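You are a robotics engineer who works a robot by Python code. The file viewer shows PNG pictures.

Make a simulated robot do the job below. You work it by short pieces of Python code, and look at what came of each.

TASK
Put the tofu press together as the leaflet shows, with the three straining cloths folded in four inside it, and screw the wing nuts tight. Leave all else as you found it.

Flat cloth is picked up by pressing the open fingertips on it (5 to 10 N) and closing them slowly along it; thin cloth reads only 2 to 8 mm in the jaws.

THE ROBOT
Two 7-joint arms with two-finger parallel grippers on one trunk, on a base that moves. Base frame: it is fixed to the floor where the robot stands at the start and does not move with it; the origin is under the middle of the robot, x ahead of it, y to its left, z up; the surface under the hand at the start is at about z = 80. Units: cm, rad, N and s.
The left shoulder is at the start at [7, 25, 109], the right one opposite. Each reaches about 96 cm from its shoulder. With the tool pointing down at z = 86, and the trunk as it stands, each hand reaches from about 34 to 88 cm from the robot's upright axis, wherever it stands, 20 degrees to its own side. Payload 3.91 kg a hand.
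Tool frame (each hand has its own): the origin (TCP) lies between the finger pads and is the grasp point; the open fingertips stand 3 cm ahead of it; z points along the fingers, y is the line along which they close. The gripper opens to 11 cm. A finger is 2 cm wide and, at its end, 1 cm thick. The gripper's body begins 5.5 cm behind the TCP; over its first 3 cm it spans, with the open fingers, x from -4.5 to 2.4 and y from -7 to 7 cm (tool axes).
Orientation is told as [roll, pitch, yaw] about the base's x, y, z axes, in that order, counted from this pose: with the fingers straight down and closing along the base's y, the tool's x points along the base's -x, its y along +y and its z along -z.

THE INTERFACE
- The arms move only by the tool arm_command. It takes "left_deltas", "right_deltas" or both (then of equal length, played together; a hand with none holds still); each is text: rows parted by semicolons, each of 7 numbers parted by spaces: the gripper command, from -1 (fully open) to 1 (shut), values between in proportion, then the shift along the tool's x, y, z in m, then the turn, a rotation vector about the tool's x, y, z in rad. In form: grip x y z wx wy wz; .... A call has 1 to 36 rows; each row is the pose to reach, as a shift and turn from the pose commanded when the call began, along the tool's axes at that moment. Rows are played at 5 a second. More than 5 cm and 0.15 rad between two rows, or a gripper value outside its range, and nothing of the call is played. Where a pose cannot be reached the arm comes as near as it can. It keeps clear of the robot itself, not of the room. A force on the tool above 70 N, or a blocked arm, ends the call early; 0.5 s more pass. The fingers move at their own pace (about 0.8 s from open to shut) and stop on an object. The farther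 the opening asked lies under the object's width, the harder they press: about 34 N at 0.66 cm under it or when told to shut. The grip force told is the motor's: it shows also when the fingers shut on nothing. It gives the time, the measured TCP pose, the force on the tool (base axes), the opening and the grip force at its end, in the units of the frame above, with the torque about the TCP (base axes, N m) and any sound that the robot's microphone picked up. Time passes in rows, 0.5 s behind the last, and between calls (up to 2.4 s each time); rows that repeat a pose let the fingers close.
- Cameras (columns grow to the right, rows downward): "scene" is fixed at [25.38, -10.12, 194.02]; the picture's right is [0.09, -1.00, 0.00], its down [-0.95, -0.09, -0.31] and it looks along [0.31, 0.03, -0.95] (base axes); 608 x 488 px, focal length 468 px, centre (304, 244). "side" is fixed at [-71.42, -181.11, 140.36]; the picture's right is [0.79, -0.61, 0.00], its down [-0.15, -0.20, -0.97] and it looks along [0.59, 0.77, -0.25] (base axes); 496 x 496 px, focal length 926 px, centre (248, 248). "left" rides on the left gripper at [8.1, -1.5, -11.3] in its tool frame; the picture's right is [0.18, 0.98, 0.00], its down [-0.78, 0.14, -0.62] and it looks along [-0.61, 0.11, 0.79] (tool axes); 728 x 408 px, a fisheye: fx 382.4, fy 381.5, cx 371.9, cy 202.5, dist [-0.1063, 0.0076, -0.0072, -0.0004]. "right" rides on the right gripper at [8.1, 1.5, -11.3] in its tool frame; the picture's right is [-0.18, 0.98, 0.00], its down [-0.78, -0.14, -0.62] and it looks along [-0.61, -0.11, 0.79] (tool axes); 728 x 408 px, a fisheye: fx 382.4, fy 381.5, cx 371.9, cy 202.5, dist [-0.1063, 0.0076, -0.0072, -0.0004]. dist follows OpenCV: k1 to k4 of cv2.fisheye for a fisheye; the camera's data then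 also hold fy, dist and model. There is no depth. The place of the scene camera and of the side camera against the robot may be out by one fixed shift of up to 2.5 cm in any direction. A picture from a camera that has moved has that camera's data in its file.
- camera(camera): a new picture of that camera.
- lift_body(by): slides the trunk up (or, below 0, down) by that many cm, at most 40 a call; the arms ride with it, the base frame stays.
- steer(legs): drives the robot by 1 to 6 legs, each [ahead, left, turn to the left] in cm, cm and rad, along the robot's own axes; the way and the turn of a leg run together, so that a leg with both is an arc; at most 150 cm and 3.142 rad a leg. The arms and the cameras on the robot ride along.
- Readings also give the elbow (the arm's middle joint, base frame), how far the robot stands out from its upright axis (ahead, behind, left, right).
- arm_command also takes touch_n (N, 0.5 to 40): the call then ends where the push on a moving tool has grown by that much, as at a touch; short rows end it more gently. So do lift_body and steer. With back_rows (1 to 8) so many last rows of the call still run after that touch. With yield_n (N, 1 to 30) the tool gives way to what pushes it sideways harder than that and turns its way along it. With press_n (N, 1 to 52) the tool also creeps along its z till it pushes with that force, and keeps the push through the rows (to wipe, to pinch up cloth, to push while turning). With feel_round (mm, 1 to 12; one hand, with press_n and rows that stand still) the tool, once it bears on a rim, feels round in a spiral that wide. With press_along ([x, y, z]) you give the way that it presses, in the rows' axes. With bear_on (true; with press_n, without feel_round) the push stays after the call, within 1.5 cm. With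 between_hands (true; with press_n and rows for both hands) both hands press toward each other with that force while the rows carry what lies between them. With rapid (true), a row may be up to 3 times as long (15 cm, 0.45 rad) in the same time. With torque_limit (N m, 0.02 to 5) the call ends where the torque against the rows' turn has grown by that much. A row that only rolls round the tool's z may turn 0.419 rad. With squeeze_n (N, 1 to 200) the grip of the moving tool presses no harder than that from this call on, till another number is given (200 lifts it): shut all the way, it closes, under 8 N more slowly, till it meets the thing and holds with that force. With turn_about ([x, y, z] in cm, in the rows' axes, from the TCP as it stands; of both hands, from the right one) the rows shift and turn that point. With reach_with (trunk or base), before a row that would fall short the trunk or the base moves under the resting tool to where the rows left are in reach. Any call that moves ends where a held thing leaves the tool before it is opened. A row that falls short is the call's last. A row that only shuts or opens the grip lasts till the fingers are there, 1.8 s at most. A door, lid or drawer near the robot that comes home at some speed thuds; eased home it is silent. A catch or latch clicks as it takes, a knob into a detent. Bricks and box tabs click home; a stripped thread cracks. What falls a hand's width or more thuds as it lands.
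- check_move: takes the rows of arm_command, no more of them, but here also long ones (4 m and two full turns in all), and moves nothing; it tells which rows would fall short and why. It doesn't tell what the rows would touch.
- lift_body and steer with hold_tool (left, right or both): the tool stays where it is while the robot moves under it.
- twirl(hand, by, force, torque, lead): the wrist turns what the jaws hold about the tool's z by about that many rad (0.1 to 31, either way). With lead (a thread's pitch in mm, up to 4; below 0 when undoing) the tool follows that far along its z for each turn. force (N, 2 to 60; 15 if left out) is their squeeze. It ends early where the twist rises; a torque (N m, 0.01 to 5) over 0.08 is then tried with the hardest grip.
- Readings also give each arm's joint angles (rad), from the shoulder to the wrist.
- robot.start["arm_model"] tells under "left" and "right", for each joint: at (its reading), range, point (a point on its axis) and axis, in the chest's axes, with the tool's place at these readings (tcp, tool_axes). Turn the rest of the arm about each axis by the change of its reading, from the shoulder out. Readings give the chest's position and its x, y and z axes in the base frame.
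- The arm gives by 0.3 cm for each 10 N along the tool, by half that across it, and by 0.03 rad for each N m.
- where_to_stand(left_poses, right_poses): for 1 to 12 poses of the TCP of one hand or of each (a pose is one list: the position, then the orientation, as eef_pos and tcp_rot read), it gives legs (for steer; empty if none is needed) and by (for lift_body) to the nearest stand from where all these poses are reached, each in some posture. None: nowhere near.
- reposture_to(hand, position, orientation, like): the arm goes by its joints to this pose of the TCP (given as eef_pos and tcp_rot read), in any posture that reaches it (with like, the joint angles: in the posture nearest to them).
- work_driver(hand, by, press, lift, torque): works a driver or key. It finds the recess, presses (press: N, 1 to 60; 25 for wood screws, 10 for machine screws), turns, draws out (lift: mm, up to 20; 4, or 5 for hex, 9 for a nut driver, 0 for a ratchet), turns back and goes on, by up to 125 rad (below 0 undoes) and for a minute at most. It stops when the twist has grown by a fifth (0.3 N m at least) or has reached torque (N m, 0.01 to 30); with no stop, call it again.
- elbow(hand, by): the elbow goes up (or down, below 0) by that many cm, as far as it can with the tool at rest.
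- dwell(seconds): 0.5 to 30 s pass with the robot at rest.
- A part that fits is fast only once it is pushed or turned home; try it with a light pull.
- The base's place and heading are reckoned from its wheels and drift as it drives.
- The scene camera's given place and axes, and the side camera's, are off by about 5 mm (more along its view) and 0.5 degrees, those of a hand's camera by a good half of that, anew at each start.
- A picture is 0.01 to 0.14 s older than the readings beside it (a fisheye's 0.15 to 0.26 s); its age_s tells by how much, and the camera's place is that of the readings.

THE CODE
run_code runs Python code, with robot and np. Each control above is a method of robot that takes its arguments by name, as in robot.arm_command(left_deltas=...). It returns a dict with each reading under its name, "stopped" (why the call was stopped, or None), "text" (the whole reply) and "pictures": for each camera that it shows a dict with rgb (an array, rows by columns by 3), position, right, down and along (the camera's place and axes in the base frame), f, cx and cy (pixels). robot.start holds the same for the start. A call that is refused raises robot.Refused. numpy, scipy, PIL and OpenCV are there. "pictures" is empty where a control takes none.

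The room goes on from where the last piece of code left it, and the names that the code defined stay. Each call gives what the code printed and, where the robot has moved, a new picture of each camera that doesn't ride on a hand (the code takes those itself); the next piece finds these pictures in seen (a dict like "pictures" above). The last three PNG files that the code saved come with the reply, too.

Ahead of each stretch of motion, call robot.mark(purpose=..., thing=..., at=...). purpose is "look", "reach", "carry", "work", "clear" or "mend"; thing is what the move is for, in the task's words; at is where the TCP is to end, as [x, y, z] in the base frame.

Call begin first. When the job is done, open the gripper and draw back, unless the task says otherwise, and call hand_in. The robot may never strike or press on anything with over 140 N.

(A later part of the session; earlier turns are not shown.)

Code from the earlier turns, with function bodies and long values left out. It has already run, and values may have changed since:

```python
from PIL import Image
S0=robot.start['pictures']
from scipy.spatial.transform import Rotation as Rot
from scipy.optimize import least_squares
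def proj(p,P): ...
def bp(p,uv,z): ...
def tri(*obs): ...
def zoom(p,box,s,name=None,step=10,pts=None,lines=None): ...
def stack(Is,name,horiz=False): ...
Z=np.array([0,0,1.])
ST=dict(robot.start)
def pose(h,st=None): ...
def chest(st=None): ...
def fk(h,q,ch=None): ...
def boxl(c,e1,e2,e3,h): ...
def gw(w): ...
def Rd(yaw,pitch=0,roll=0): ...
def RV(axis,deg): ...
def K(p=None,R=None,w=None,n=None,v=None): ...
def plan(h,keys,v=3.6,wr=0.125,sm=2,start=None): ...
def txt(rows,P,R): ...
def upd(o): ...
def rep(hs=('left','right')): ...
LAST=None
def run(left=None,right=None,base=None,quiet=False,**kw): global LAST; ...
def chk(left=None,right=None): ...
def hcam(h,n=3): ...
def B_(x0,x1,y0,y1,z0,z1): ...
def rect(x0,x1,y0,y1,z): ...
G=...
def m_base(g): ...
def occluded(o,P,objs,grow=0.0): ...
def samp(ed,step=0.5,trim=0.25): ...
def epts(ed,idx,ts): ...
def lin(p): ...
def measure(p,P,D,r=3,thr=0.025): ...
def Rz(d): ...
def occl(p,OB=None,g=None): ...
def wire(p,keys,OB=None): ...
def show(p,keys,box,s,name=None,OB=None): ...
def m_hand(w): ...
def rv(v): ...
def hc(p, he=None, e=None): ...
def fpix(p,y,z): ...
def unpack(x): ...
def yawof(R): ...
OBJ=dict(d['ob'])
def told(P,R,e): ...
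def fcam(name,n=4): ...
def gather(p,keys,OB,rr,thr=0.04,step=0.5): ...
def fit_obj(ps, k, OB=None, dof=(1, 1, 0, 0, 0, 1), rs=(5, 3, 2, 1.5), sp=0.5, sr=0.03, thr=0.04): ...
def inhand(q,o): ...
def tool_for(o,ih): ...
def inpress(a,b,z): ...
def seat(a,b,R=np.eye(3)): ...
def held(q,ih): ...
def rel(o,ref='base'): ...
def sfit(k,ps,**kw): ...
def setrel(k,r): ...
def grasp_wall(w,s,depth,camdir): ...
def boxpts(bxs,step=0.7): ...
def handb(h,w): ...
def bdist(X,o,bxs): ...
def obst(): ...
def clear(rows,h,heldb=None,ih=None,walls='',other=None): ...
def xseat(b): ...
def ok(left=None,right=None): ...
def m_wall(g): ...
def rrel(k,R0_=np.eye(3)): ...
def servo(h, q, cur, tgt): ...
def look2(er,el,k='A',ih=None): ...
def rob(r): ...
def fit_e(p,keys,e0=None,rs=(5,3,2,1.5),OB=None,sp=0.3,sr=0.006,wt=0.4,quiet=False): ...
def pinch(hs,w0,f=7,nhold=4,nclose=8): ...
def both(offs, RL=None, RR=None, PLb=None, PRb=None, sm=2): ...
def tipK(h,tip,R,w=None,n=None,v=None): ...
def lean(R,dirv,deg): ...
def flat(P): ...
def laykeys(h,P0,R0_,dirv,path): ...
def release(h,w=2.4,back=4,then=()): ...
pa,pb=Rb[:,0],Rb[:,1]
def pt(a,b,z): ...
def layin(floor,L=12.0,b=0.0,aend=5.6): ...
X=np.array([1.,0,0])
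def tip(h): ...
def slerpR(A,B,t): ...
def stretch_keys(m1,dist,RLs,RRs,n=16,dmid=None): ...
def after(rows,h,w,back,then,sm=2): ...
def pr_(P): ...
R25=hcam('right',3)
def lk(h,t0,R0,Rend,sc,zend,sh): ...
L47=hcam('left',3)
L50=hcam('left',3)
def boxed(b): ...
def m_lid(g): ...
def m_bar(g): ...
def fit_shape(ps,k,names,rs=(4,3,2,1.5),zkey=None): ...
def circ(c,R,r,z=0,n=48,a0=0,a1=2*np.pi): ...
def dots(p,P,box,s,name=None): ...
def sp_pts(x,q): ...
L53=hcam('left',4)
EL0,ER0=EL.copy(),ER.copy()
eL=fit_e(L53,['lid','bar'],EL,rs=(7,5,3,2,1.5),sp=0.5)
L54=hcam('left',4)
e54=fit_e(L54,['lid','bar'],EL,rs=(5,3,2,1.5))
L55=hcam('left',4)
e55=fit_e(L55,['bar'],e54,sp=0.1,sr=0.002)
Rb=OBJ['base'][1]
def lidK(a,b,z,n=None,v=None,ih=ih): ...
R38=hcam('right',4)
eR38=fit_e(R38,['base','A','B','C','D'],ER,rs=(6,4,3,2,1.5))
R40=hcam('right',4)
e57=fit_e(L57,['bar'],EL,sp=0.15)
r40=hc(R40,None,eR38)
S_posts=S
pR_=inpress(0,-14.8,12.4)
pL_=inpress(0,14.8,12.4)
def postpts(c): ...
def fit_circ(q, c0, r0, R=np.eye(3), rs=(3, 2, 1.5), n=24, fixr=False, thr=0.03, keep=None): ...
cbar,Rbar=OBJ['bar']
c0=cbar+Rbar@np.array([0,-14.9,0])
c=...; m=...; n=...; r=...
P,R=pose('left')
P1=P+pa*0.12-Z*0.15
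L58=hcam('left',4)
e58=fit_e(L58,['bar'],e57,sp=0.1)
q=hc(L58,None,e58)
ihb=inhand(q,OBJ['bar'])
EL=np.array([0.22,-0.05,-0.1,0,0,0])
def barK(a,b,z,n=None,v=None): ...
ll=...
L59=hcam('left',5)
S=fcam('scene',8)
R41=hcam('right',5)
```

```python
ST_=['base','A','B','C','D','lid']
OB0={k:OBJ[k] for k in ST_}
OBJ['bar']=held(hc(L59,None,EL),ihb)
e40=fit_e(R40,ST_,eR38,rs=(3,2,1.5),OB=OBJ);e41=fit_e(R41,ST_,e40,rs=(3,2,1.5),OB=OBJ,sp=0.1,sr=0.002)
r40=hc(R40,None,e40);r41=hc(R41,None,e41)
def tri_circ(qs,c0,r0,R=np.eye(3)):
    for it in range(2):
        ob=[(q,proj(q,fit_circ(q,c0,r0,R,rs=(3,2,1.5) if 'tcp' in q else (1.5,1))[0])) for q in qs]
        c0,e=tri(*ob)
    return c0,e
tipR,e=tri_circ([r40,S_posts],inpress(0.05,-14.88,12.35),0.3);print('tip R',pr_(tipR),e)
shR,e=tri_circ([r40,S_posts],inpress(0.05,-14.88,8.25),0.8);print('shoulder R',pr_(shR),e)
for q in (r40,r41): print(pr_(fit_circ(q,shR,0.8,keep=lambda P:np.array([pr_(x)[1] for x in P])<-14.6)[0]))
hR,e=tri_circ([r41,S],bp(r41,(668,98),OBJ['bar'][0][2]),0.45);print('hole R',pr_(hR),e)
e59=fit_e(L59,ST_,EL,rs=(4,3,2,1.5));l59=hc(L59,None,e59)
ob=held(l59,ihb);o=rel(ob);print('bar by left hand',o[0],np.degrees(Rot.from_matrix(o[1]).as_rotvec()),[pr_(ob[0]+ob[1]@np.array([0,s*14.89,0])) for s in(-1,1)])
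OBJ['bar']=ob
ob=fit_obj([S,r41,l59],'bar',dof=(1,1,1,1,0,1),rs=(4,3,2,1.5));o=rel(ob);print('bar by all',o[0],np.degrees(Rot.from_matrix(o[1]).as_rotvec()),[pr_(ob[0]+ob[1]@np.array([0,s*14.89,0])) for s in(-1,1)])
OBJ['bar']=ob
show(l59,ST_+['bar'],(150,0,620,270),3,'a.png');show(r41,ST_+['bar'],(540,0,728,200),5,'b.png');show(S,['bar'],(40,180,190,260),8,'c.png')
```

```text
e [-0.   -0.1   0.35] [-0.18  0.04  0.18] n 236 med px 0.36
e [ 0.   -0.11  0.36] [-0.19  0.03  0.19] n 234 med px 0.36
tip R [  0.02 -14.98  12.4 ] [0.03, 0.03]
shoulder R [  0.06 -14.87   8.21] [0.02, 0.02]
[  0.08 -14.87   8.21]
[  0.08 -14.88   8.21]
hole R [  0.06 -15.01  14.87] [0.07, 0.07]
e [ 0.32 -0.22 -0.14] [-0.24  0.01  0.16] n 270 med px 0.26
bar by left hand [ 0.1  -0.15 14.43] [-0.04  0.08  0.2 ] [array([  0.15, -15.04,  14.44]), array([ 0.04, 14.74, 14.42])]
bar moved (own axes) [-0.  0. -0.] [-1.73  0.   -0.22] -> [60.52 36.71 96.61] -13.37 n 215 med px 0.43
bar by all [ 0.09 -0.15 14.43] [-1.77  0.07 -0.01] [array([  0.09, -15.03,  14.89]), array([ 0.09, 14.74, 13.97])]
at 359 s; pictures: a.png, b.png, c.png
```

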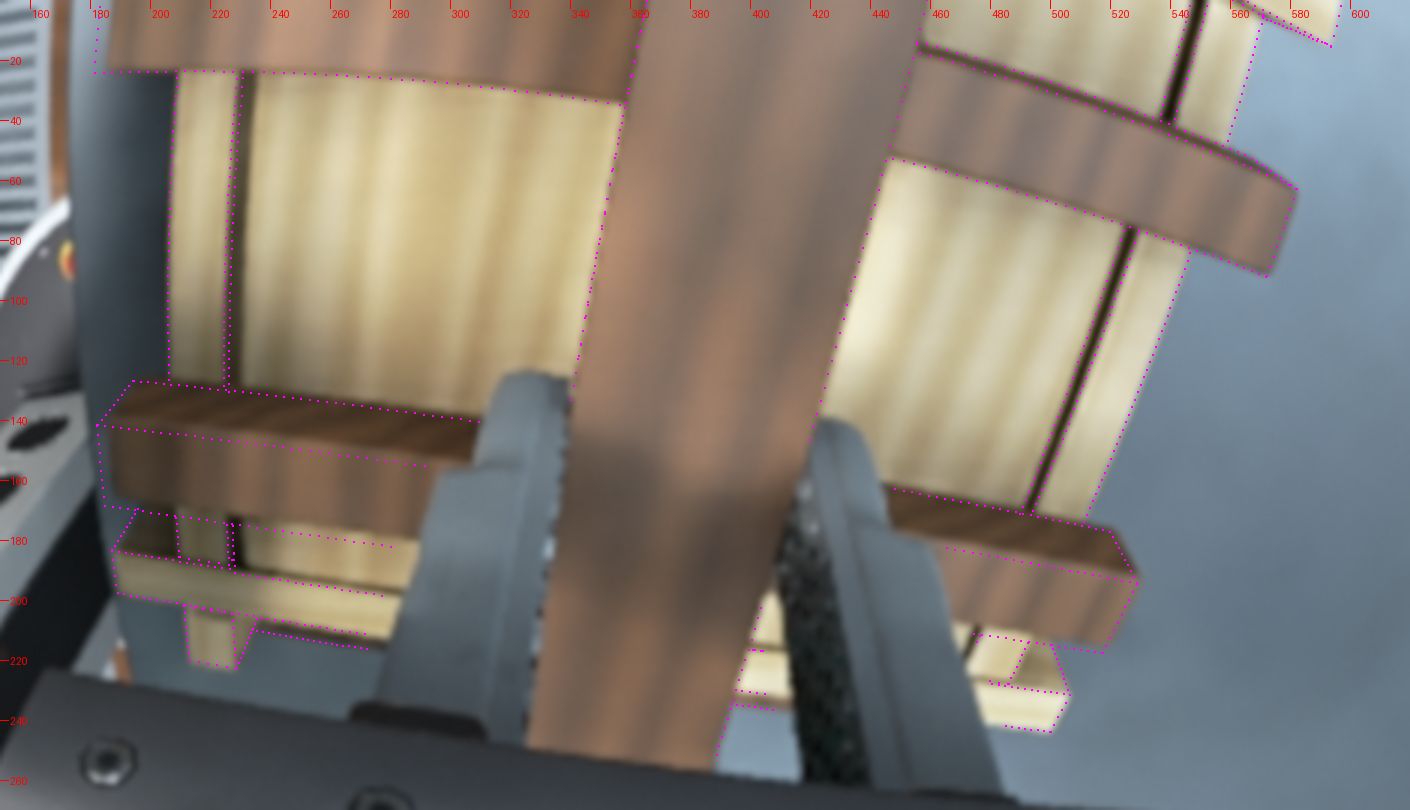

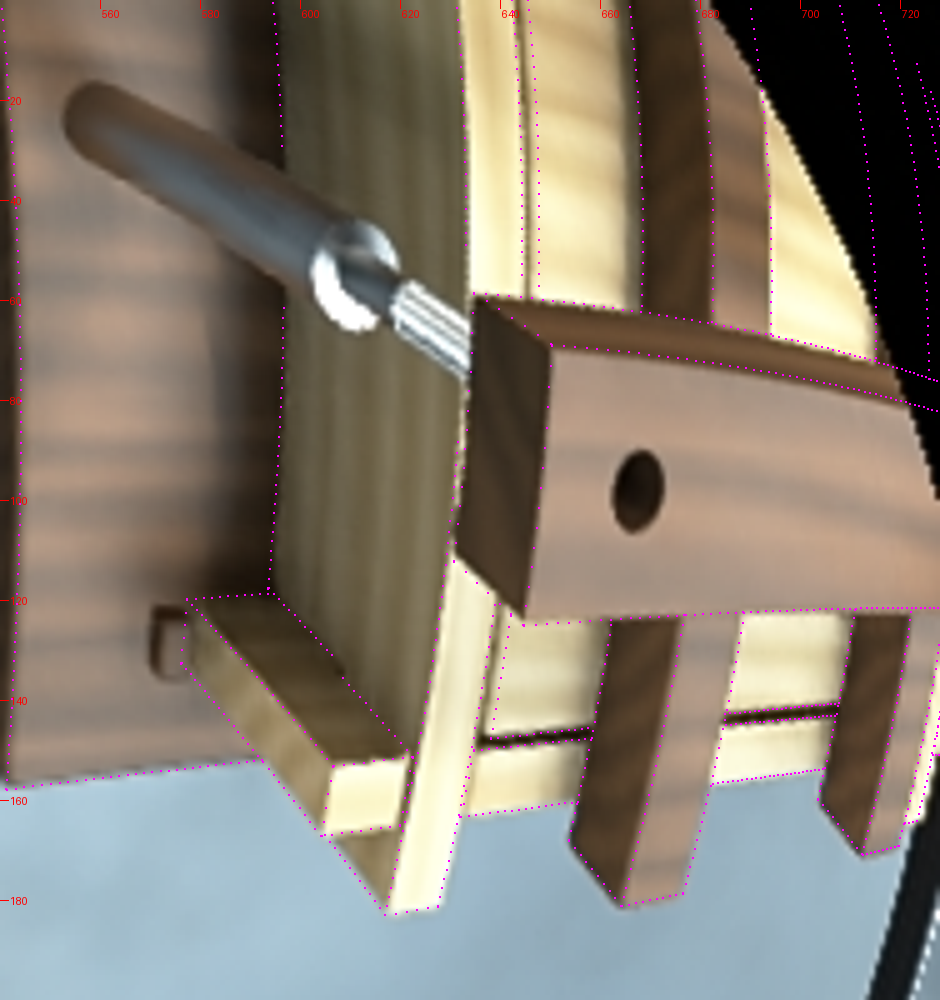

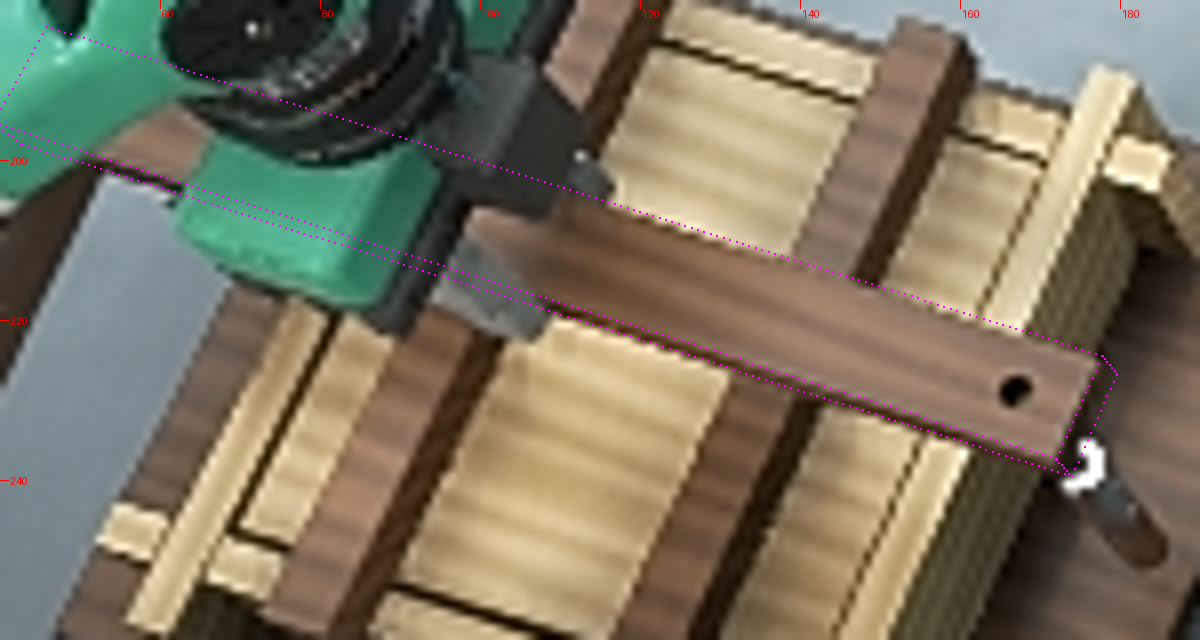

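```python
P,R=pose('left');P1=P-pa*0.07-pb*0.02;Pb0=P.copy();Rb0=R.copy()
ds=[0.0,0.15,0.3,0.45,0.6,0.75,0.9,1.05,1.2,1.4,1.7,2.1,2.6,3.1,3.6,4.0,4.3,4.55,4.75,4.95,5.15,5.35]
robot.mark(purpose='carry',thing='cross bar',at=[float(v) for v in P1-Z*4.75])
run(left=[(P1-Z*d,R,1.0) for d in ds],touch_n=4)
print(Rb.T@(pose('left')[0]-P))
L60=hcam('left',5);S=fcam('scene',8);R42=hcam('right',5)
zoom(R42,(540,0,728,160),6,'a.png',10);zoom(S,(30,150,220,310),5,'b.png',0)
```

```text
STOPPED: stopped in row 15 (left hand): the force on the tool changed by as much as was asked; the commanded pose now lies on the row's line, as far along as the tool got
["left joints allow a turn about the tool's z of: [1.92, -3.84]", "stopped in row 15 (left hand): the force on the tool changed by as much as was asked; the commanded pose now lies on the row's line, as far along as the tool got"]
t 362.0 rows 22
left p [60.16 36.9  95.88] rpy [  -0.1    0.  -103.3] F [0.4, 0.0, -1.1] T [0.02, 0.04, 0.04] w 3.11 gf 34.0 q [ 2.15  1.35 -2.01  2.24  1.74 -1.59 -0.94]
[-0.04 -0.06 -2.65]
at 362 s; pictures: scene, side, a.png, b.png
```

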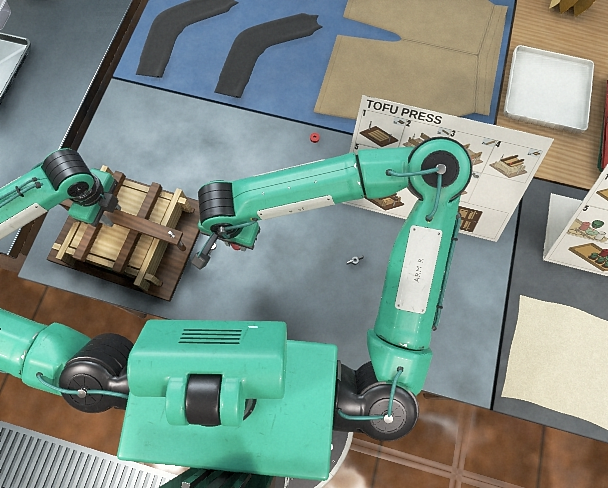

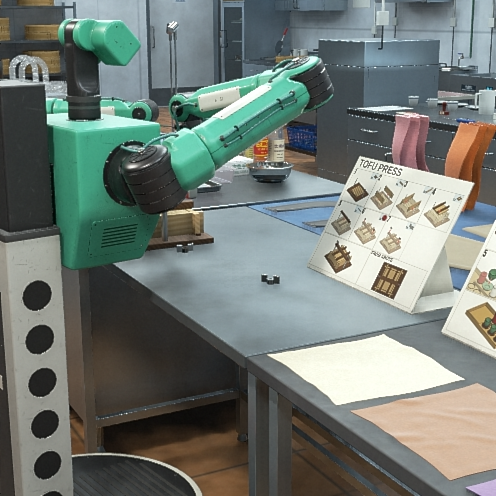

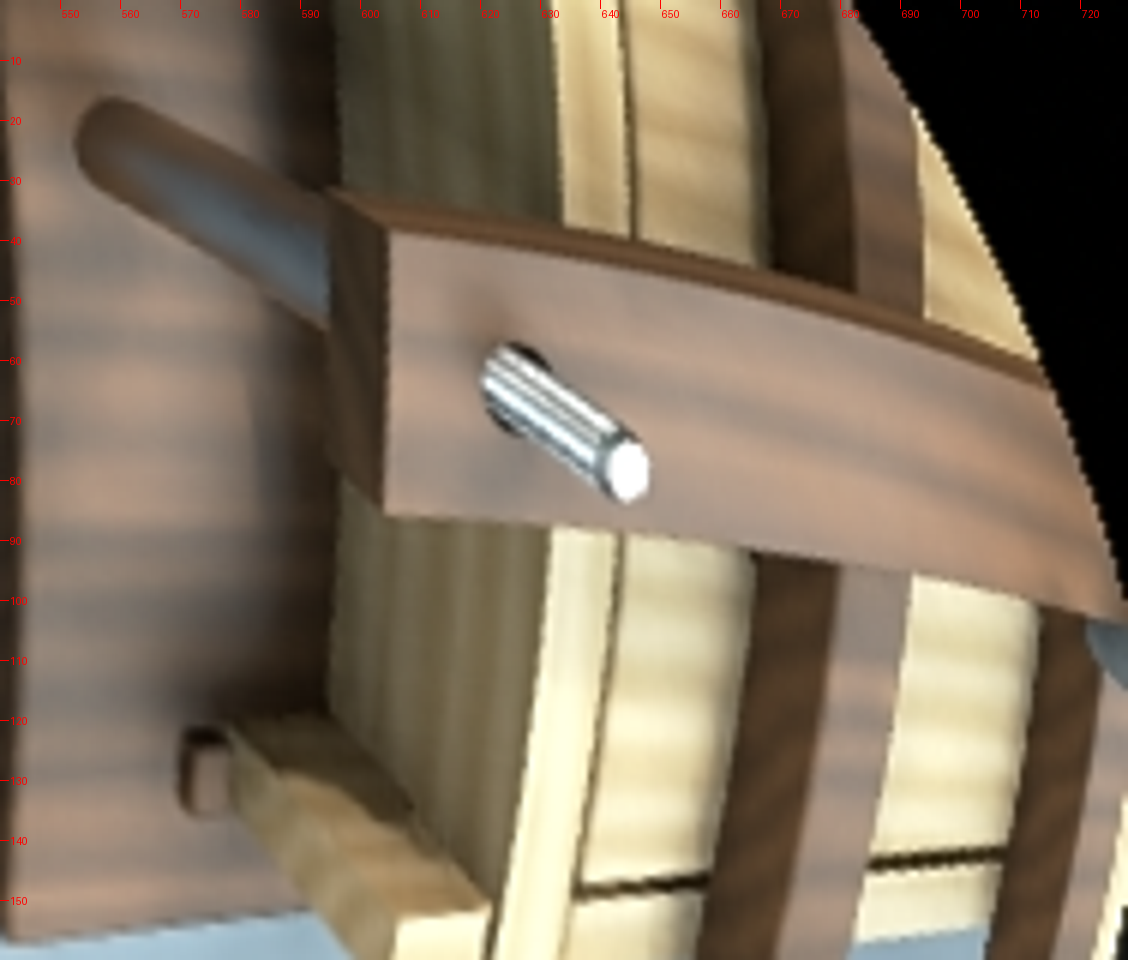

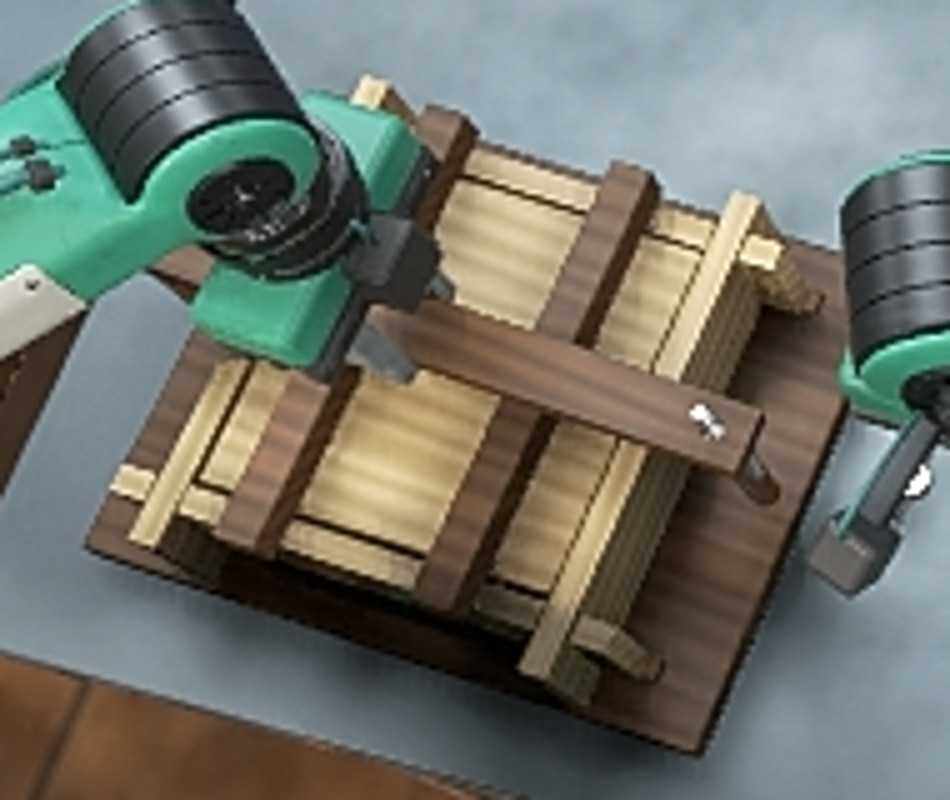

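```python
e42=fit_e(R42,ST_,e41,rs=(3,2,1.5),OB=OB0,sp=0.05,sr=0.001);r42=hc(R42,None,e42)
e60=fit_e(L60,ST_,e59,rs=(4,3,2,1.5),sp=0.15,sr=0.003);l60=hc(L60,None,e60)
OBJ['bar']=(inpress(0.02,-0.1,11.8),Rb@RV(X,8))
ob=fit_obj([S,r42,l60],'bar',dof=(1,1,1,1,0,1),rs=(7,5,4,3,2,1.5),sr=0.1);o=rel(ob);print('bar',o[0],np.degrees(Rot.from_matrix(o[1]).as_rotvec()),[pr_(ob[0]+ob[1]@np.array([0,s*14.89,z])) for s in(-1,1) for z in (0,-1.44)])
OBJ['bar']=ob;print(inhand(l60,ob))
show(l60,ST_+['bar'],(150,0,620,270),3,'a.png');show(r42,['bar'],(540,0,728,160),5,'b.png');show(S,['bar'],(40,180,190,260),8,'c.png')
```

```text
e [-0.01 -0.09  0.35] [-0.19  0.04  0.21] n 249 med px 0.36
e [ 0.25 -0.17 -0.3 ] [-0.34  0.07  0.18] n 242 med px 0.23
bar moved (own axes) [-0.04  0.03 -0.08] [-2.05  0.    0.16] -> [60.43 36.82 93.91] -13.2 n 206 med px 0.28
bar [-0.02 -0.06 11.73] [ 5.95 -0.01  0.16] [array([  0.02, -14.87,  10.18]), array([  0.02, -14.72,   8.75]), array([-0.06, 14.75, 13.27]), array([-0.06, 14.9 , 11.84])]
(array([0.1 , 0.01, 1.67]), array([[-0.  ,  0.99, -0.11],
       [ 1.  ,  0.  , -0.  ],
       [-0.  , -0.11, -0.99]]))
at 362 s; pictures: a.png, b.png, c.png
```

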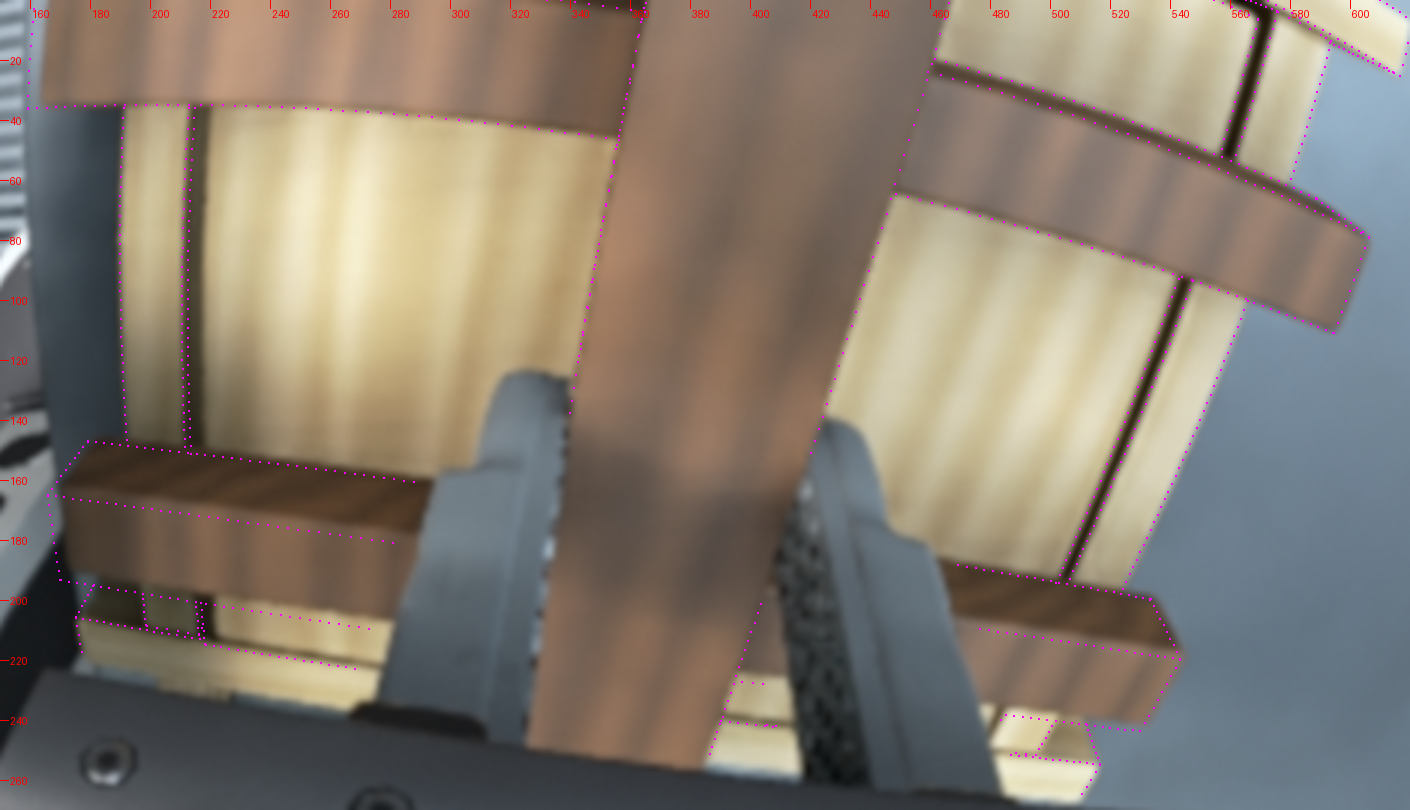

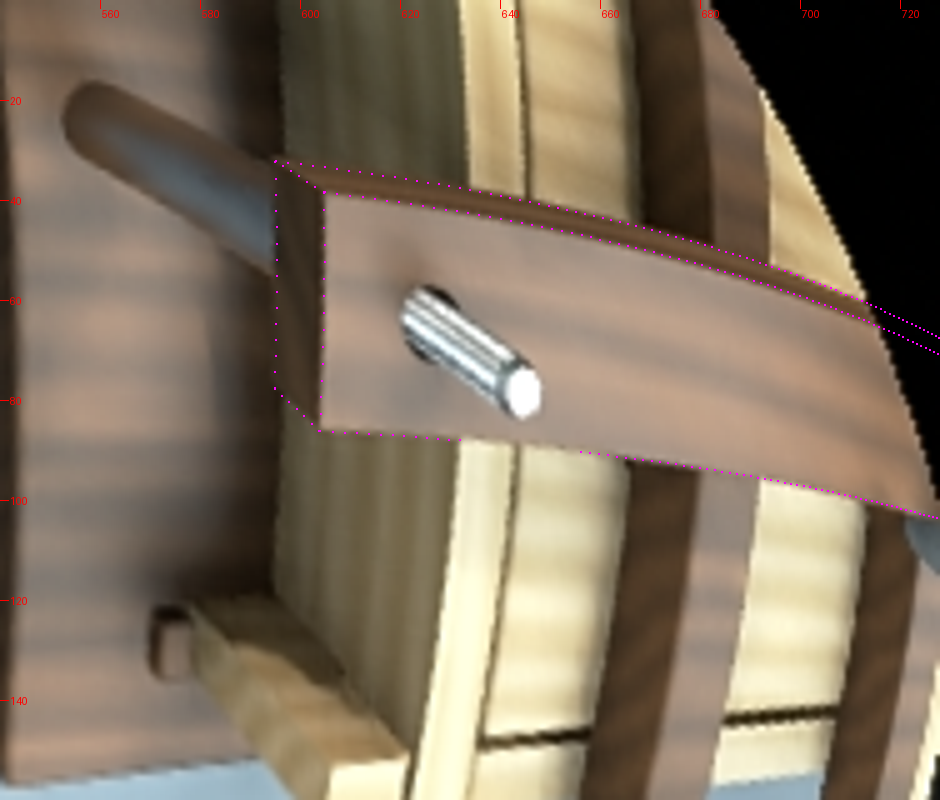

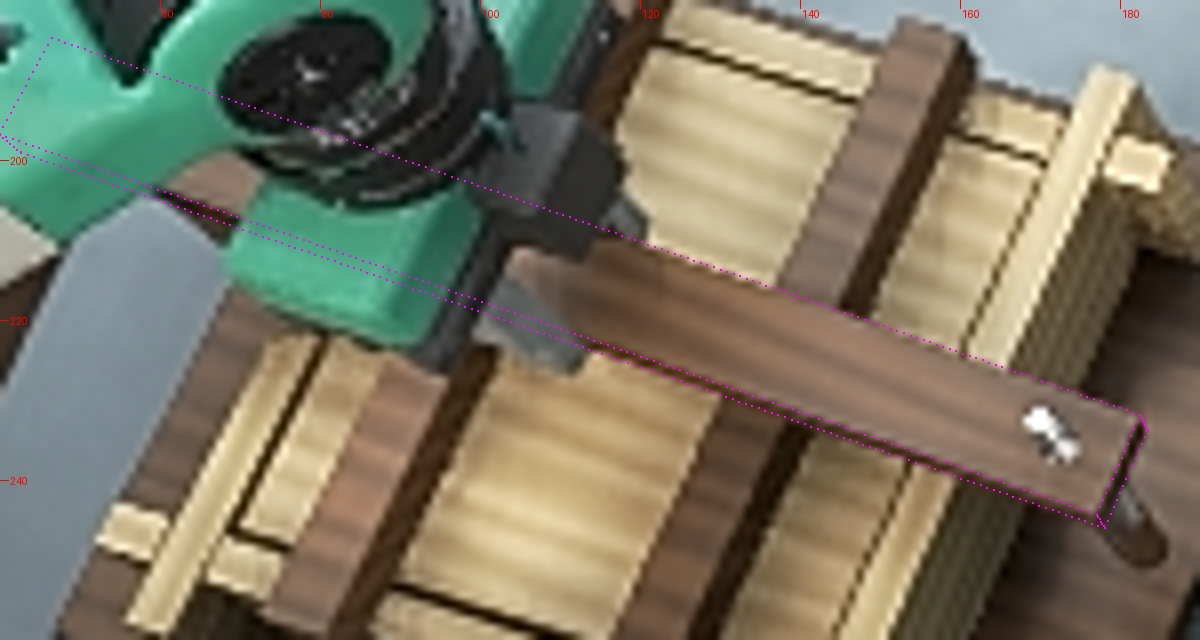

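```python
def inh_fit(p,x0):
    q=hc(p,None,None);lin(q);P,R=q['tcp'];x=np.array(x0,float)
    def pts(x):
        xs=np.r_[np.linspace(1.5,6.2,25),np.linspace(-4.6,-2.2,10)];L=[];D=[]
        for s,xx in((-1,xs[:25]),(1,xs[:25]),(1,xs[25:])):
            for t in xx: L.append([t,x[0]+x[3]*t+s*G['rw'],x[1]+x[2]*t]);D.append([1,x[3],x[2]])
        return np.array(L)@R.T+P,np.array(D)@R.T
    for rr in(4,3,2,2):
        A,D=pts(x);m,n,k=measure(q,A,D,rr,0.02)
        s=least_squares(lambda x:((proj(q,pts(x)[0][k])-m[k])*n[k]).sum(1)/0.3,x,loss='soft_l1');x=s.x
    print('y %.3f z %.2f tilt %.2f yaw %.2f'%(x[0],x[1],np.degrees(x[2]),np.degrees(x[3])),k.sum(),np.round(np.median(abs(s.fun))*.3,2));return x
for p in (L58,L59): inh_fit(p,[0,1.77,0,0])
inh_fit(L60,[0,1.7,-0.11,0])
stack([zoom(p,(300,0,500,260),2.4,None,20) for p in (L58,L59,L60)],'a.png',True)
SD=fcam('side',6);zoom(SD,(100,150,230,260),8,'b.png',10,pts=[inpress(0,14.85,12.35),inpress(0,-14.9,12.35)])
```

```text
y -0.005 z 1.71 tilt 0.82 yaw 0.33 60 0.12
y -0.040 z 1.52 tilt 3.35 yaw 0.91 59 0.28
y -0.070 z 1.39 tilt -2.58 yaw 1.15 51 0.22
at 362 s; pictures: a.png, b.png
```

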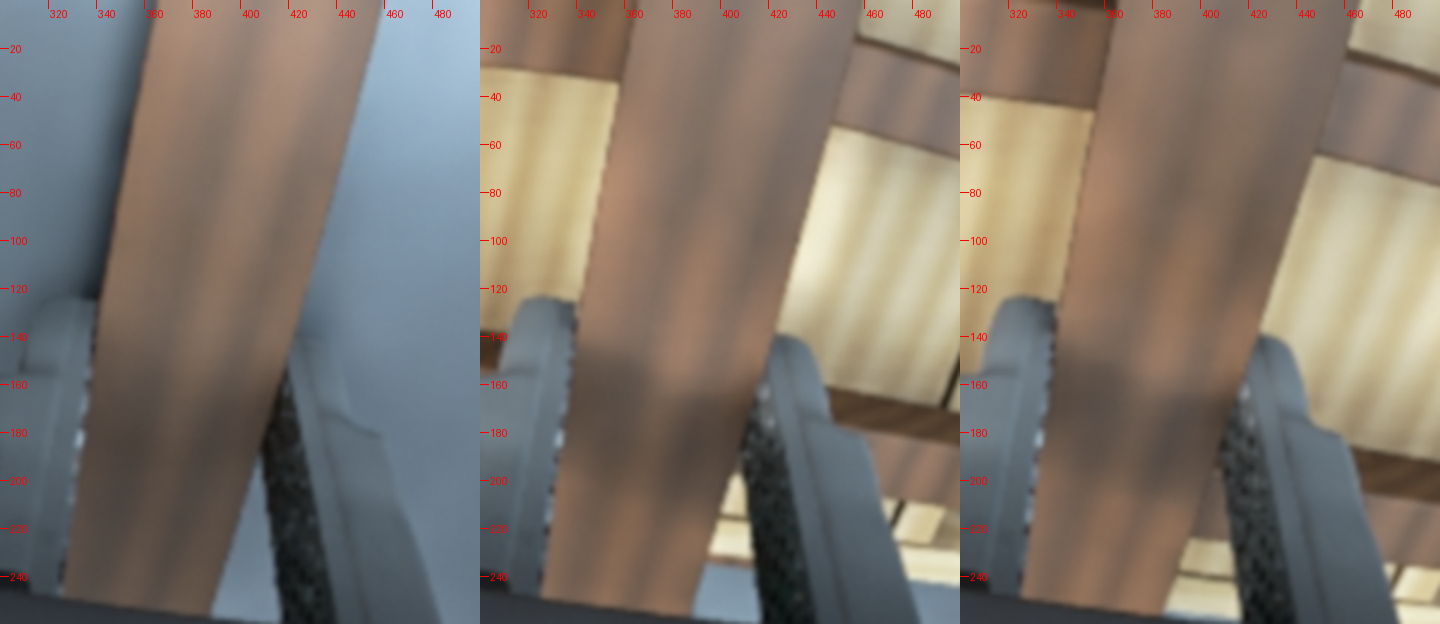

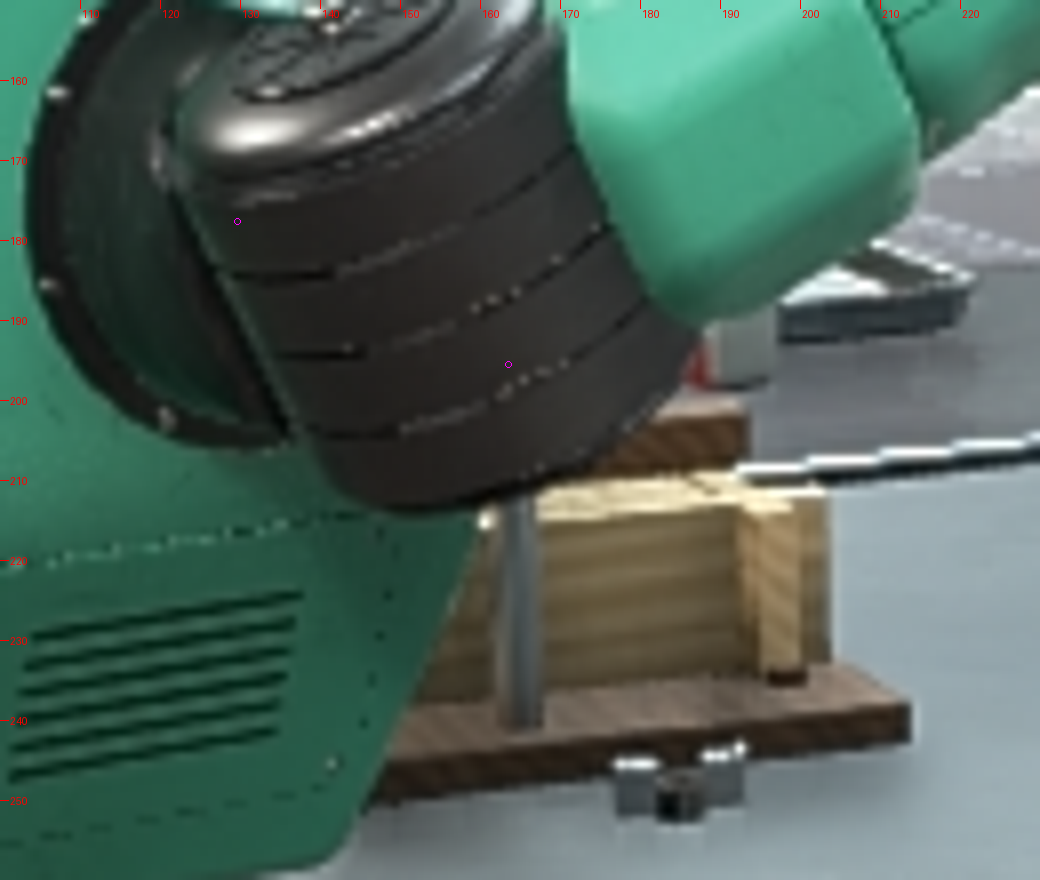

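```python
P,R=pose('left');CR=inpress(0.02,-14.8,9.45)-np.array([0.25,-0.17,-0.1]);Pb1,Rb1=P.copy(),R.copy()
angs=[0.3,0.6,0.9,1.2,1.6,2.1,2.7,3.4,4.2,5.0,5.7,6.3]
ll=[(CR+RV(pa,-a)@(P-CR)-pb*0.07*a/6.3,RV(pa,-a)@R,1.0) for a in angs]
robot.mark(purpose='mend',thing='cross bar',at=[float(v) for v in ll[-1][0]])
run(left=ll,touch_n=2.5)
print(Rb.T@(pose('left')[0]-P),np.degrees(Rb.T@Rot.from_matrix(pose('left')[1]@R.T).as_rotvec()))
L61=hcam('left',5);S=fcam('scene',8);R43=hcam('right',5)
zoom(R43,(540,0,728,160),6,'a.png',10);zoom(S,(30,150,220,310),5,'b.png',0)
```

```text
STOPPED: stopped in row 2 (left hand): the force on the tool changed by as much as was asked; the commanded pose now lies on the row's line, as far along as the tool got
["left joints allow a turn about the tool's z of: [1.92, -3.84]", "stopped in row 2 (left hand): the force on the tool changed by as much as was asked; the commanded pose now lies on the row's line, as far along as the tool got"]
t 363.0 rows 12
left p [60.17 36.91 95.86] rpy [  -0.1    0.1 -103.3] F [0.4, -0.1, -1.1] T [0.05, 0.05, 0.0] w 3.11 gf 33.9 q [ 2.15  1.35 -2.01  2.24  1.74 -1.6  -0.94]
[ 0.01  0.01 -0.02] [0.11 0.   0.  ]
at 363 s; pictures: scene, side, a.png, b.png
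```

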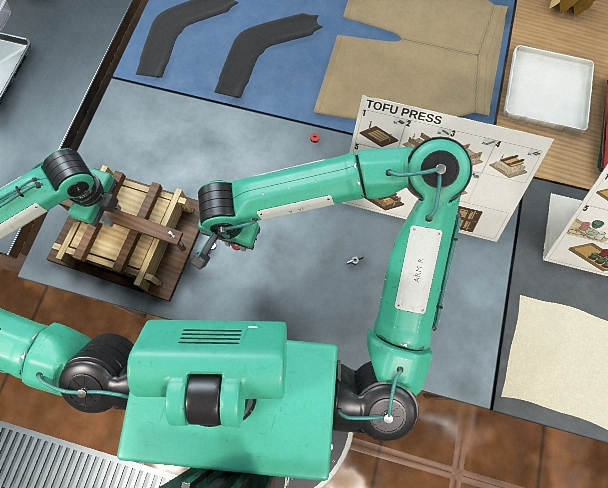

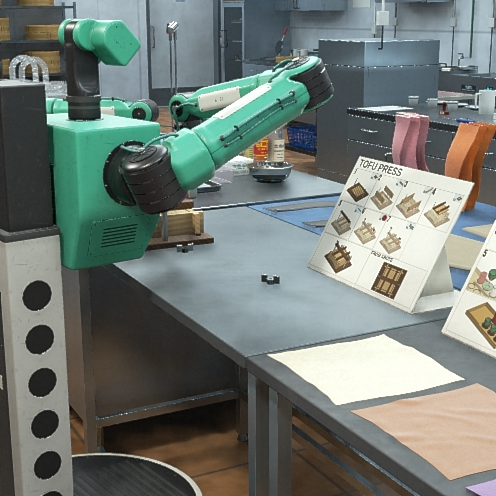

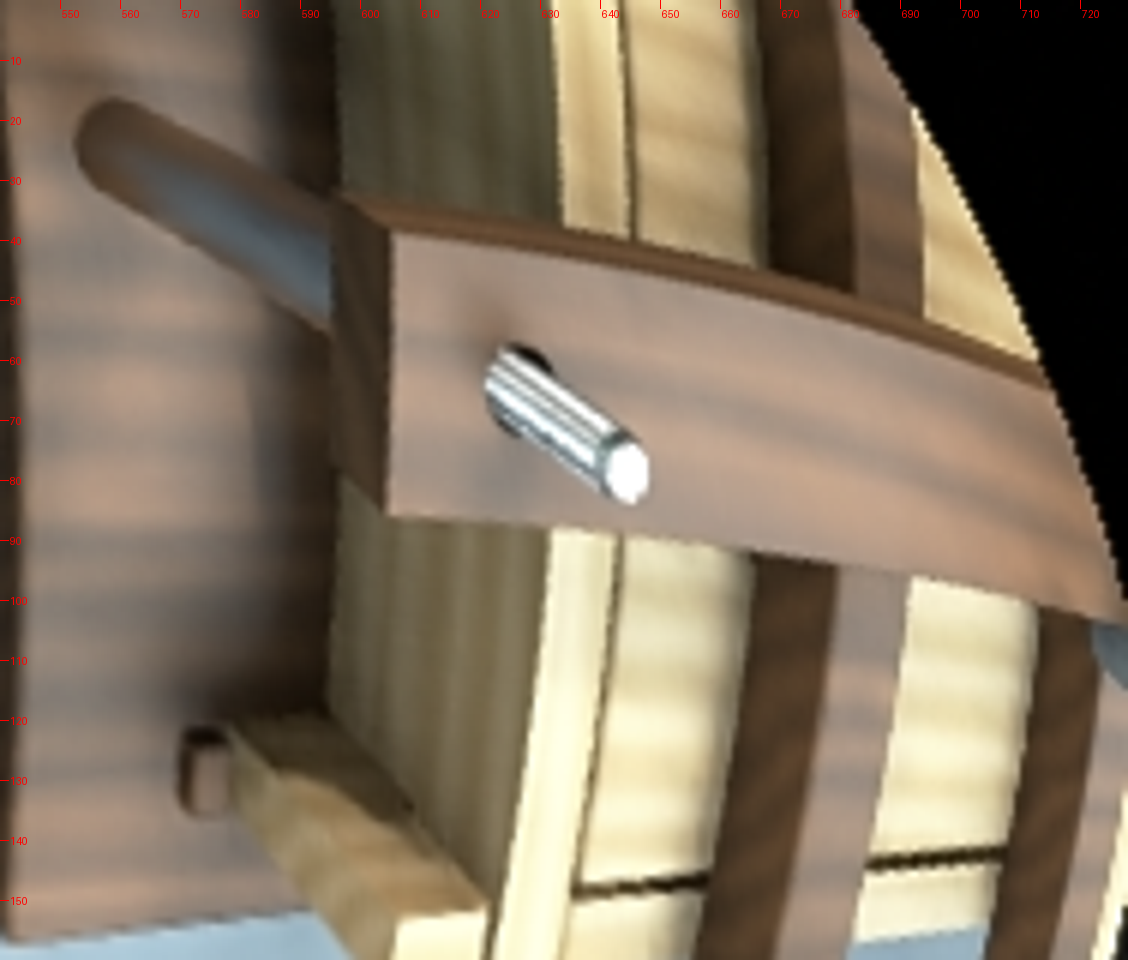

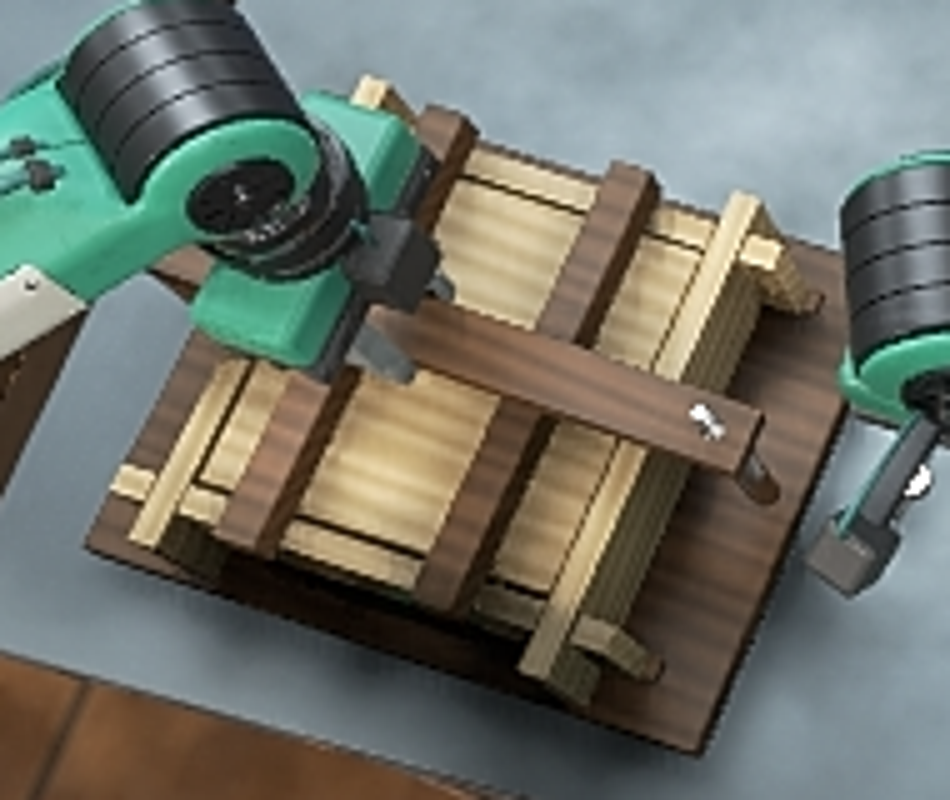

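```python
P,R=pose('left');eoff=np.array([0.25,-0.17,-0.1])
CL=inpress(-0.04,14.89,12.1)-eoff
angs=np.linspace(0,4.8,7)[1:]
ll=[(CL+RV(pa,-a)@(P-CL)+pb*0.03*a/4.8,RV(pa,-a)@R,1.0) for a in angs]
# where the right hole's middle goes
cr=inpress(0.02,-14.8,9.45)-eoff;print(pr_(CL+RV(pa,-4.8)@(cr-CL)+eoff+pb*0.03))
robot.mark(purpose='mend',thing='cross bar',at=[float(v) for v in ll[-1][0]])
run(left=ll+[ll[-1]]*2,touch_n=10)
print(LAST.get('left_mean force'),Rb.T@np.array(ST['left_force']),Rb.T@np.array(ST['left_torque']))
print(Rb.T@(pose('left')[0]-P),np.degrees(Rb.T@Rot.from_matrix(pose('left')[1]@R.T).as_rotvec()))
L62=hcam('left',5);S=fcam('scene',8);R44=hcam('right',5)
zoom(R44,(540,0,728,160),6,'a.png',10);zoom(S,(30,150,220,310),5,'b.png',0)
```

```text
[  0.02 -14.89  11.94]
["left joints allow a turn about the tool's z of: [1.92, -4.014]"]
t 364.7 rows 8
left p [60.25 37.12 97.16] rpy [   0.    -5.2 -103.5] F [0.1, -0.4, -1.0] T [0.07, 0.03, 0.0] w 3.11 gf 33.9 q [ 2.15  1.38 -1.98  2.2   1.83 -1.59 -0.99]
[0.22, -0.46, -1.04] [ 0.19 -0.37 -1.  ] [0.06 0.05 0.  ]
[0.03 0.22 1.3 ] [-5.33 -0.11 -0.22]
at 365 s; pictures: scene, side, a.png, b.png
```

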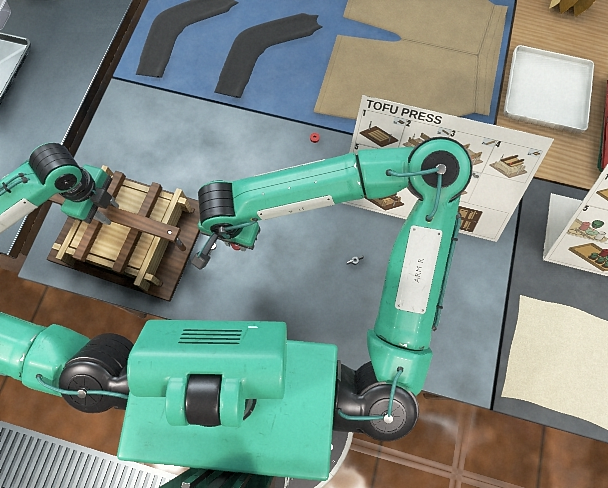

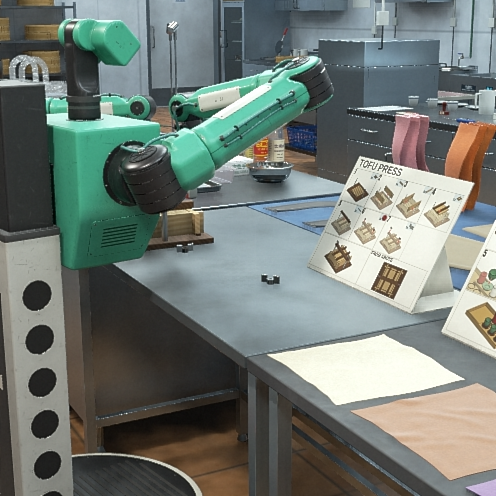

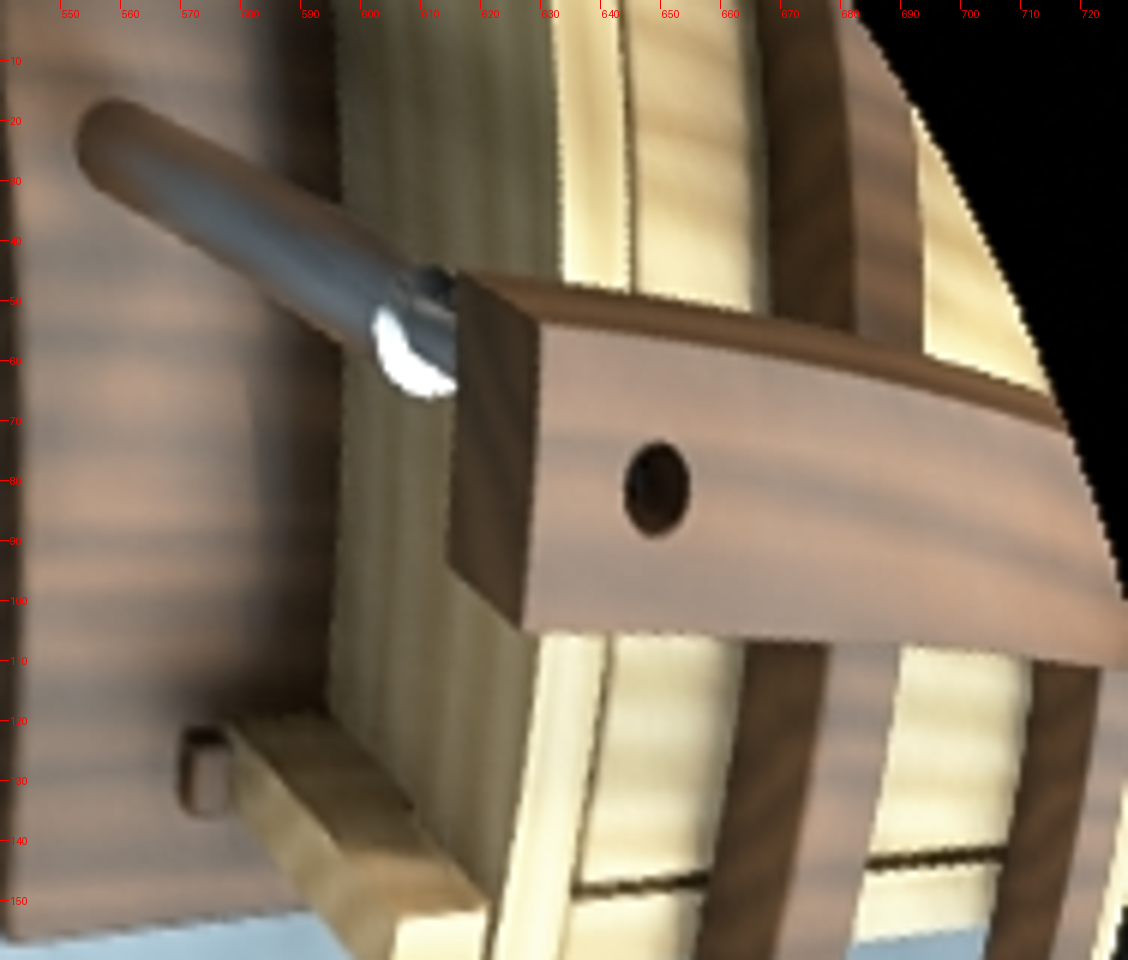

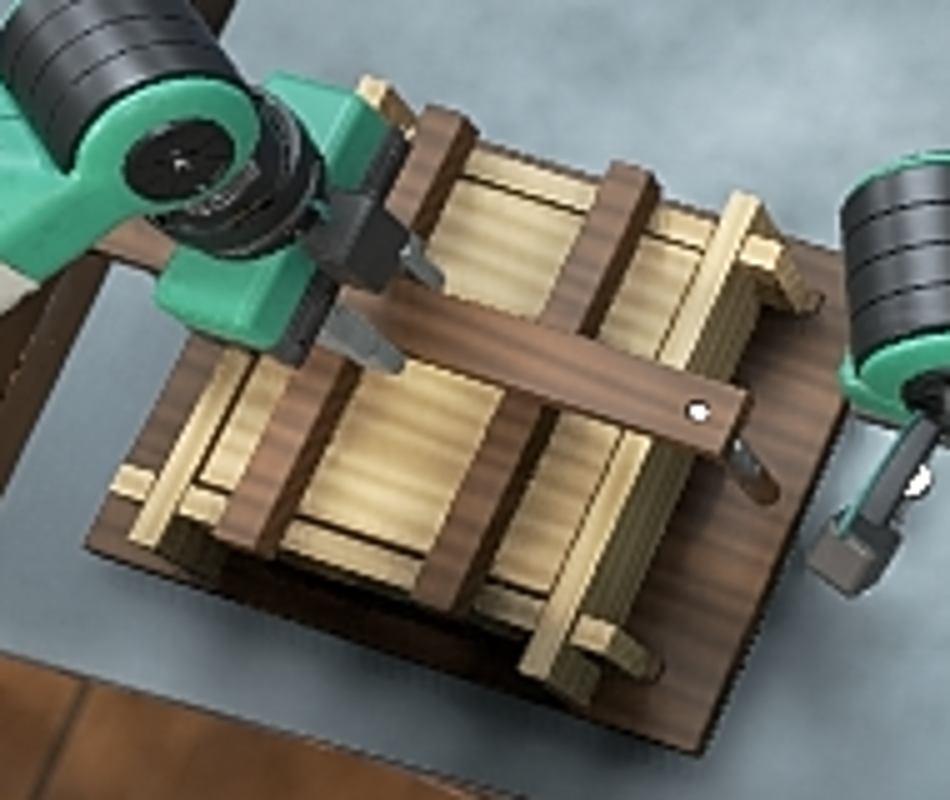

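```python
e44=fit_e(R44,ST_,e42,rs=(3,2,1.5),OB=OB0,sp=0.05,sr=0.001);r44=hc(R44,None,e44)
OBJ['bar']=(inpress(0.0,0.0,13.1),Rb@RV(X,1))
e62=fit_e(L62,['A','B','C','D','lid'],e59,rs=(4,3,2,1.5),sp=0.15,sr=0.003);l62=hc(L62,None,e62)
hR,e=tri_circ([r44,S],bp(r44,(649.5,81.3),82.19+12.9),0.45);print('hole R',pr_(hR),e)
print('hole R on the post axis',[pr_(bp(r44,(649.5,81.3),82.19+z)) for z in (12.8,12.9,13.0)])
ob=fit_obj([S,r44,l62],'bar',dof=(1,1,1,1,0,1),rs=(4,3,2,1.5),sr=0.1);o=rel(ob);print('bar',o[0],np.degrees(Rot.from_matrix(o[1]).as_rotvec()),[pr_(ob[0]+ob[1]@np.array([0,s*14.89,z])) for s in(-1,1) for z in (0,-1.44)])
OBJ['bar']=ob;print(inhand(l62,ob));inh_fit(L62,[0,1.7,-0.11,0])
I=show(S,['bar'],(42,188,72,212),30);J=dots(S_posts,postpts(inpress(-0.04,14.84,12.4)),(42,188,72,212),30);stack([I,J],'a.png',True)
```

```text
e [-0.01 -0.09  0.37] [-0.18  0.04  0.21] n 247 med px 0.37
e [ 0.2 -0.2 -0.2] [-0.17 -0.01  0.22] n 270 med px 0.24
hole R [ -0.16 -15.26  13.22] [0.04, 0.04]
hole R on the post axis [array([  0.03, -14.89,  12.8 ]), array([ -0.01, -14.99,  12.9 ]), array([ -0.05, -15.08,  13.  ])]
bar moved (own axes) [-0.04 -0.07  0.07] [-0.08  0.    0.13] -> [60.41 36.82 95.36] -13.24 n 233 med px 0.24
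bar [-0.04 -0.07 13.17] [ 0.92 -0.    0.13] [array([ -0.01, -14.96,  12.93]), array([ -0.01, -14.93,  11.49]), array([-0.08, 14.82, 13.41]), array([-0.08, 14.84, 11.97])]
(array([ 0.04, -0.02,  1.61]), array([[ 0.  ,  0.99, -0.11],
       [ 1.  , -0.  ,  0.  ],
       [ 0.  , -0.11, -0.99]]))
y -0.081 z 1.41 tilt -3.62 yaw 0.81 56 0.21
at 365 s; pictures: a.png
```

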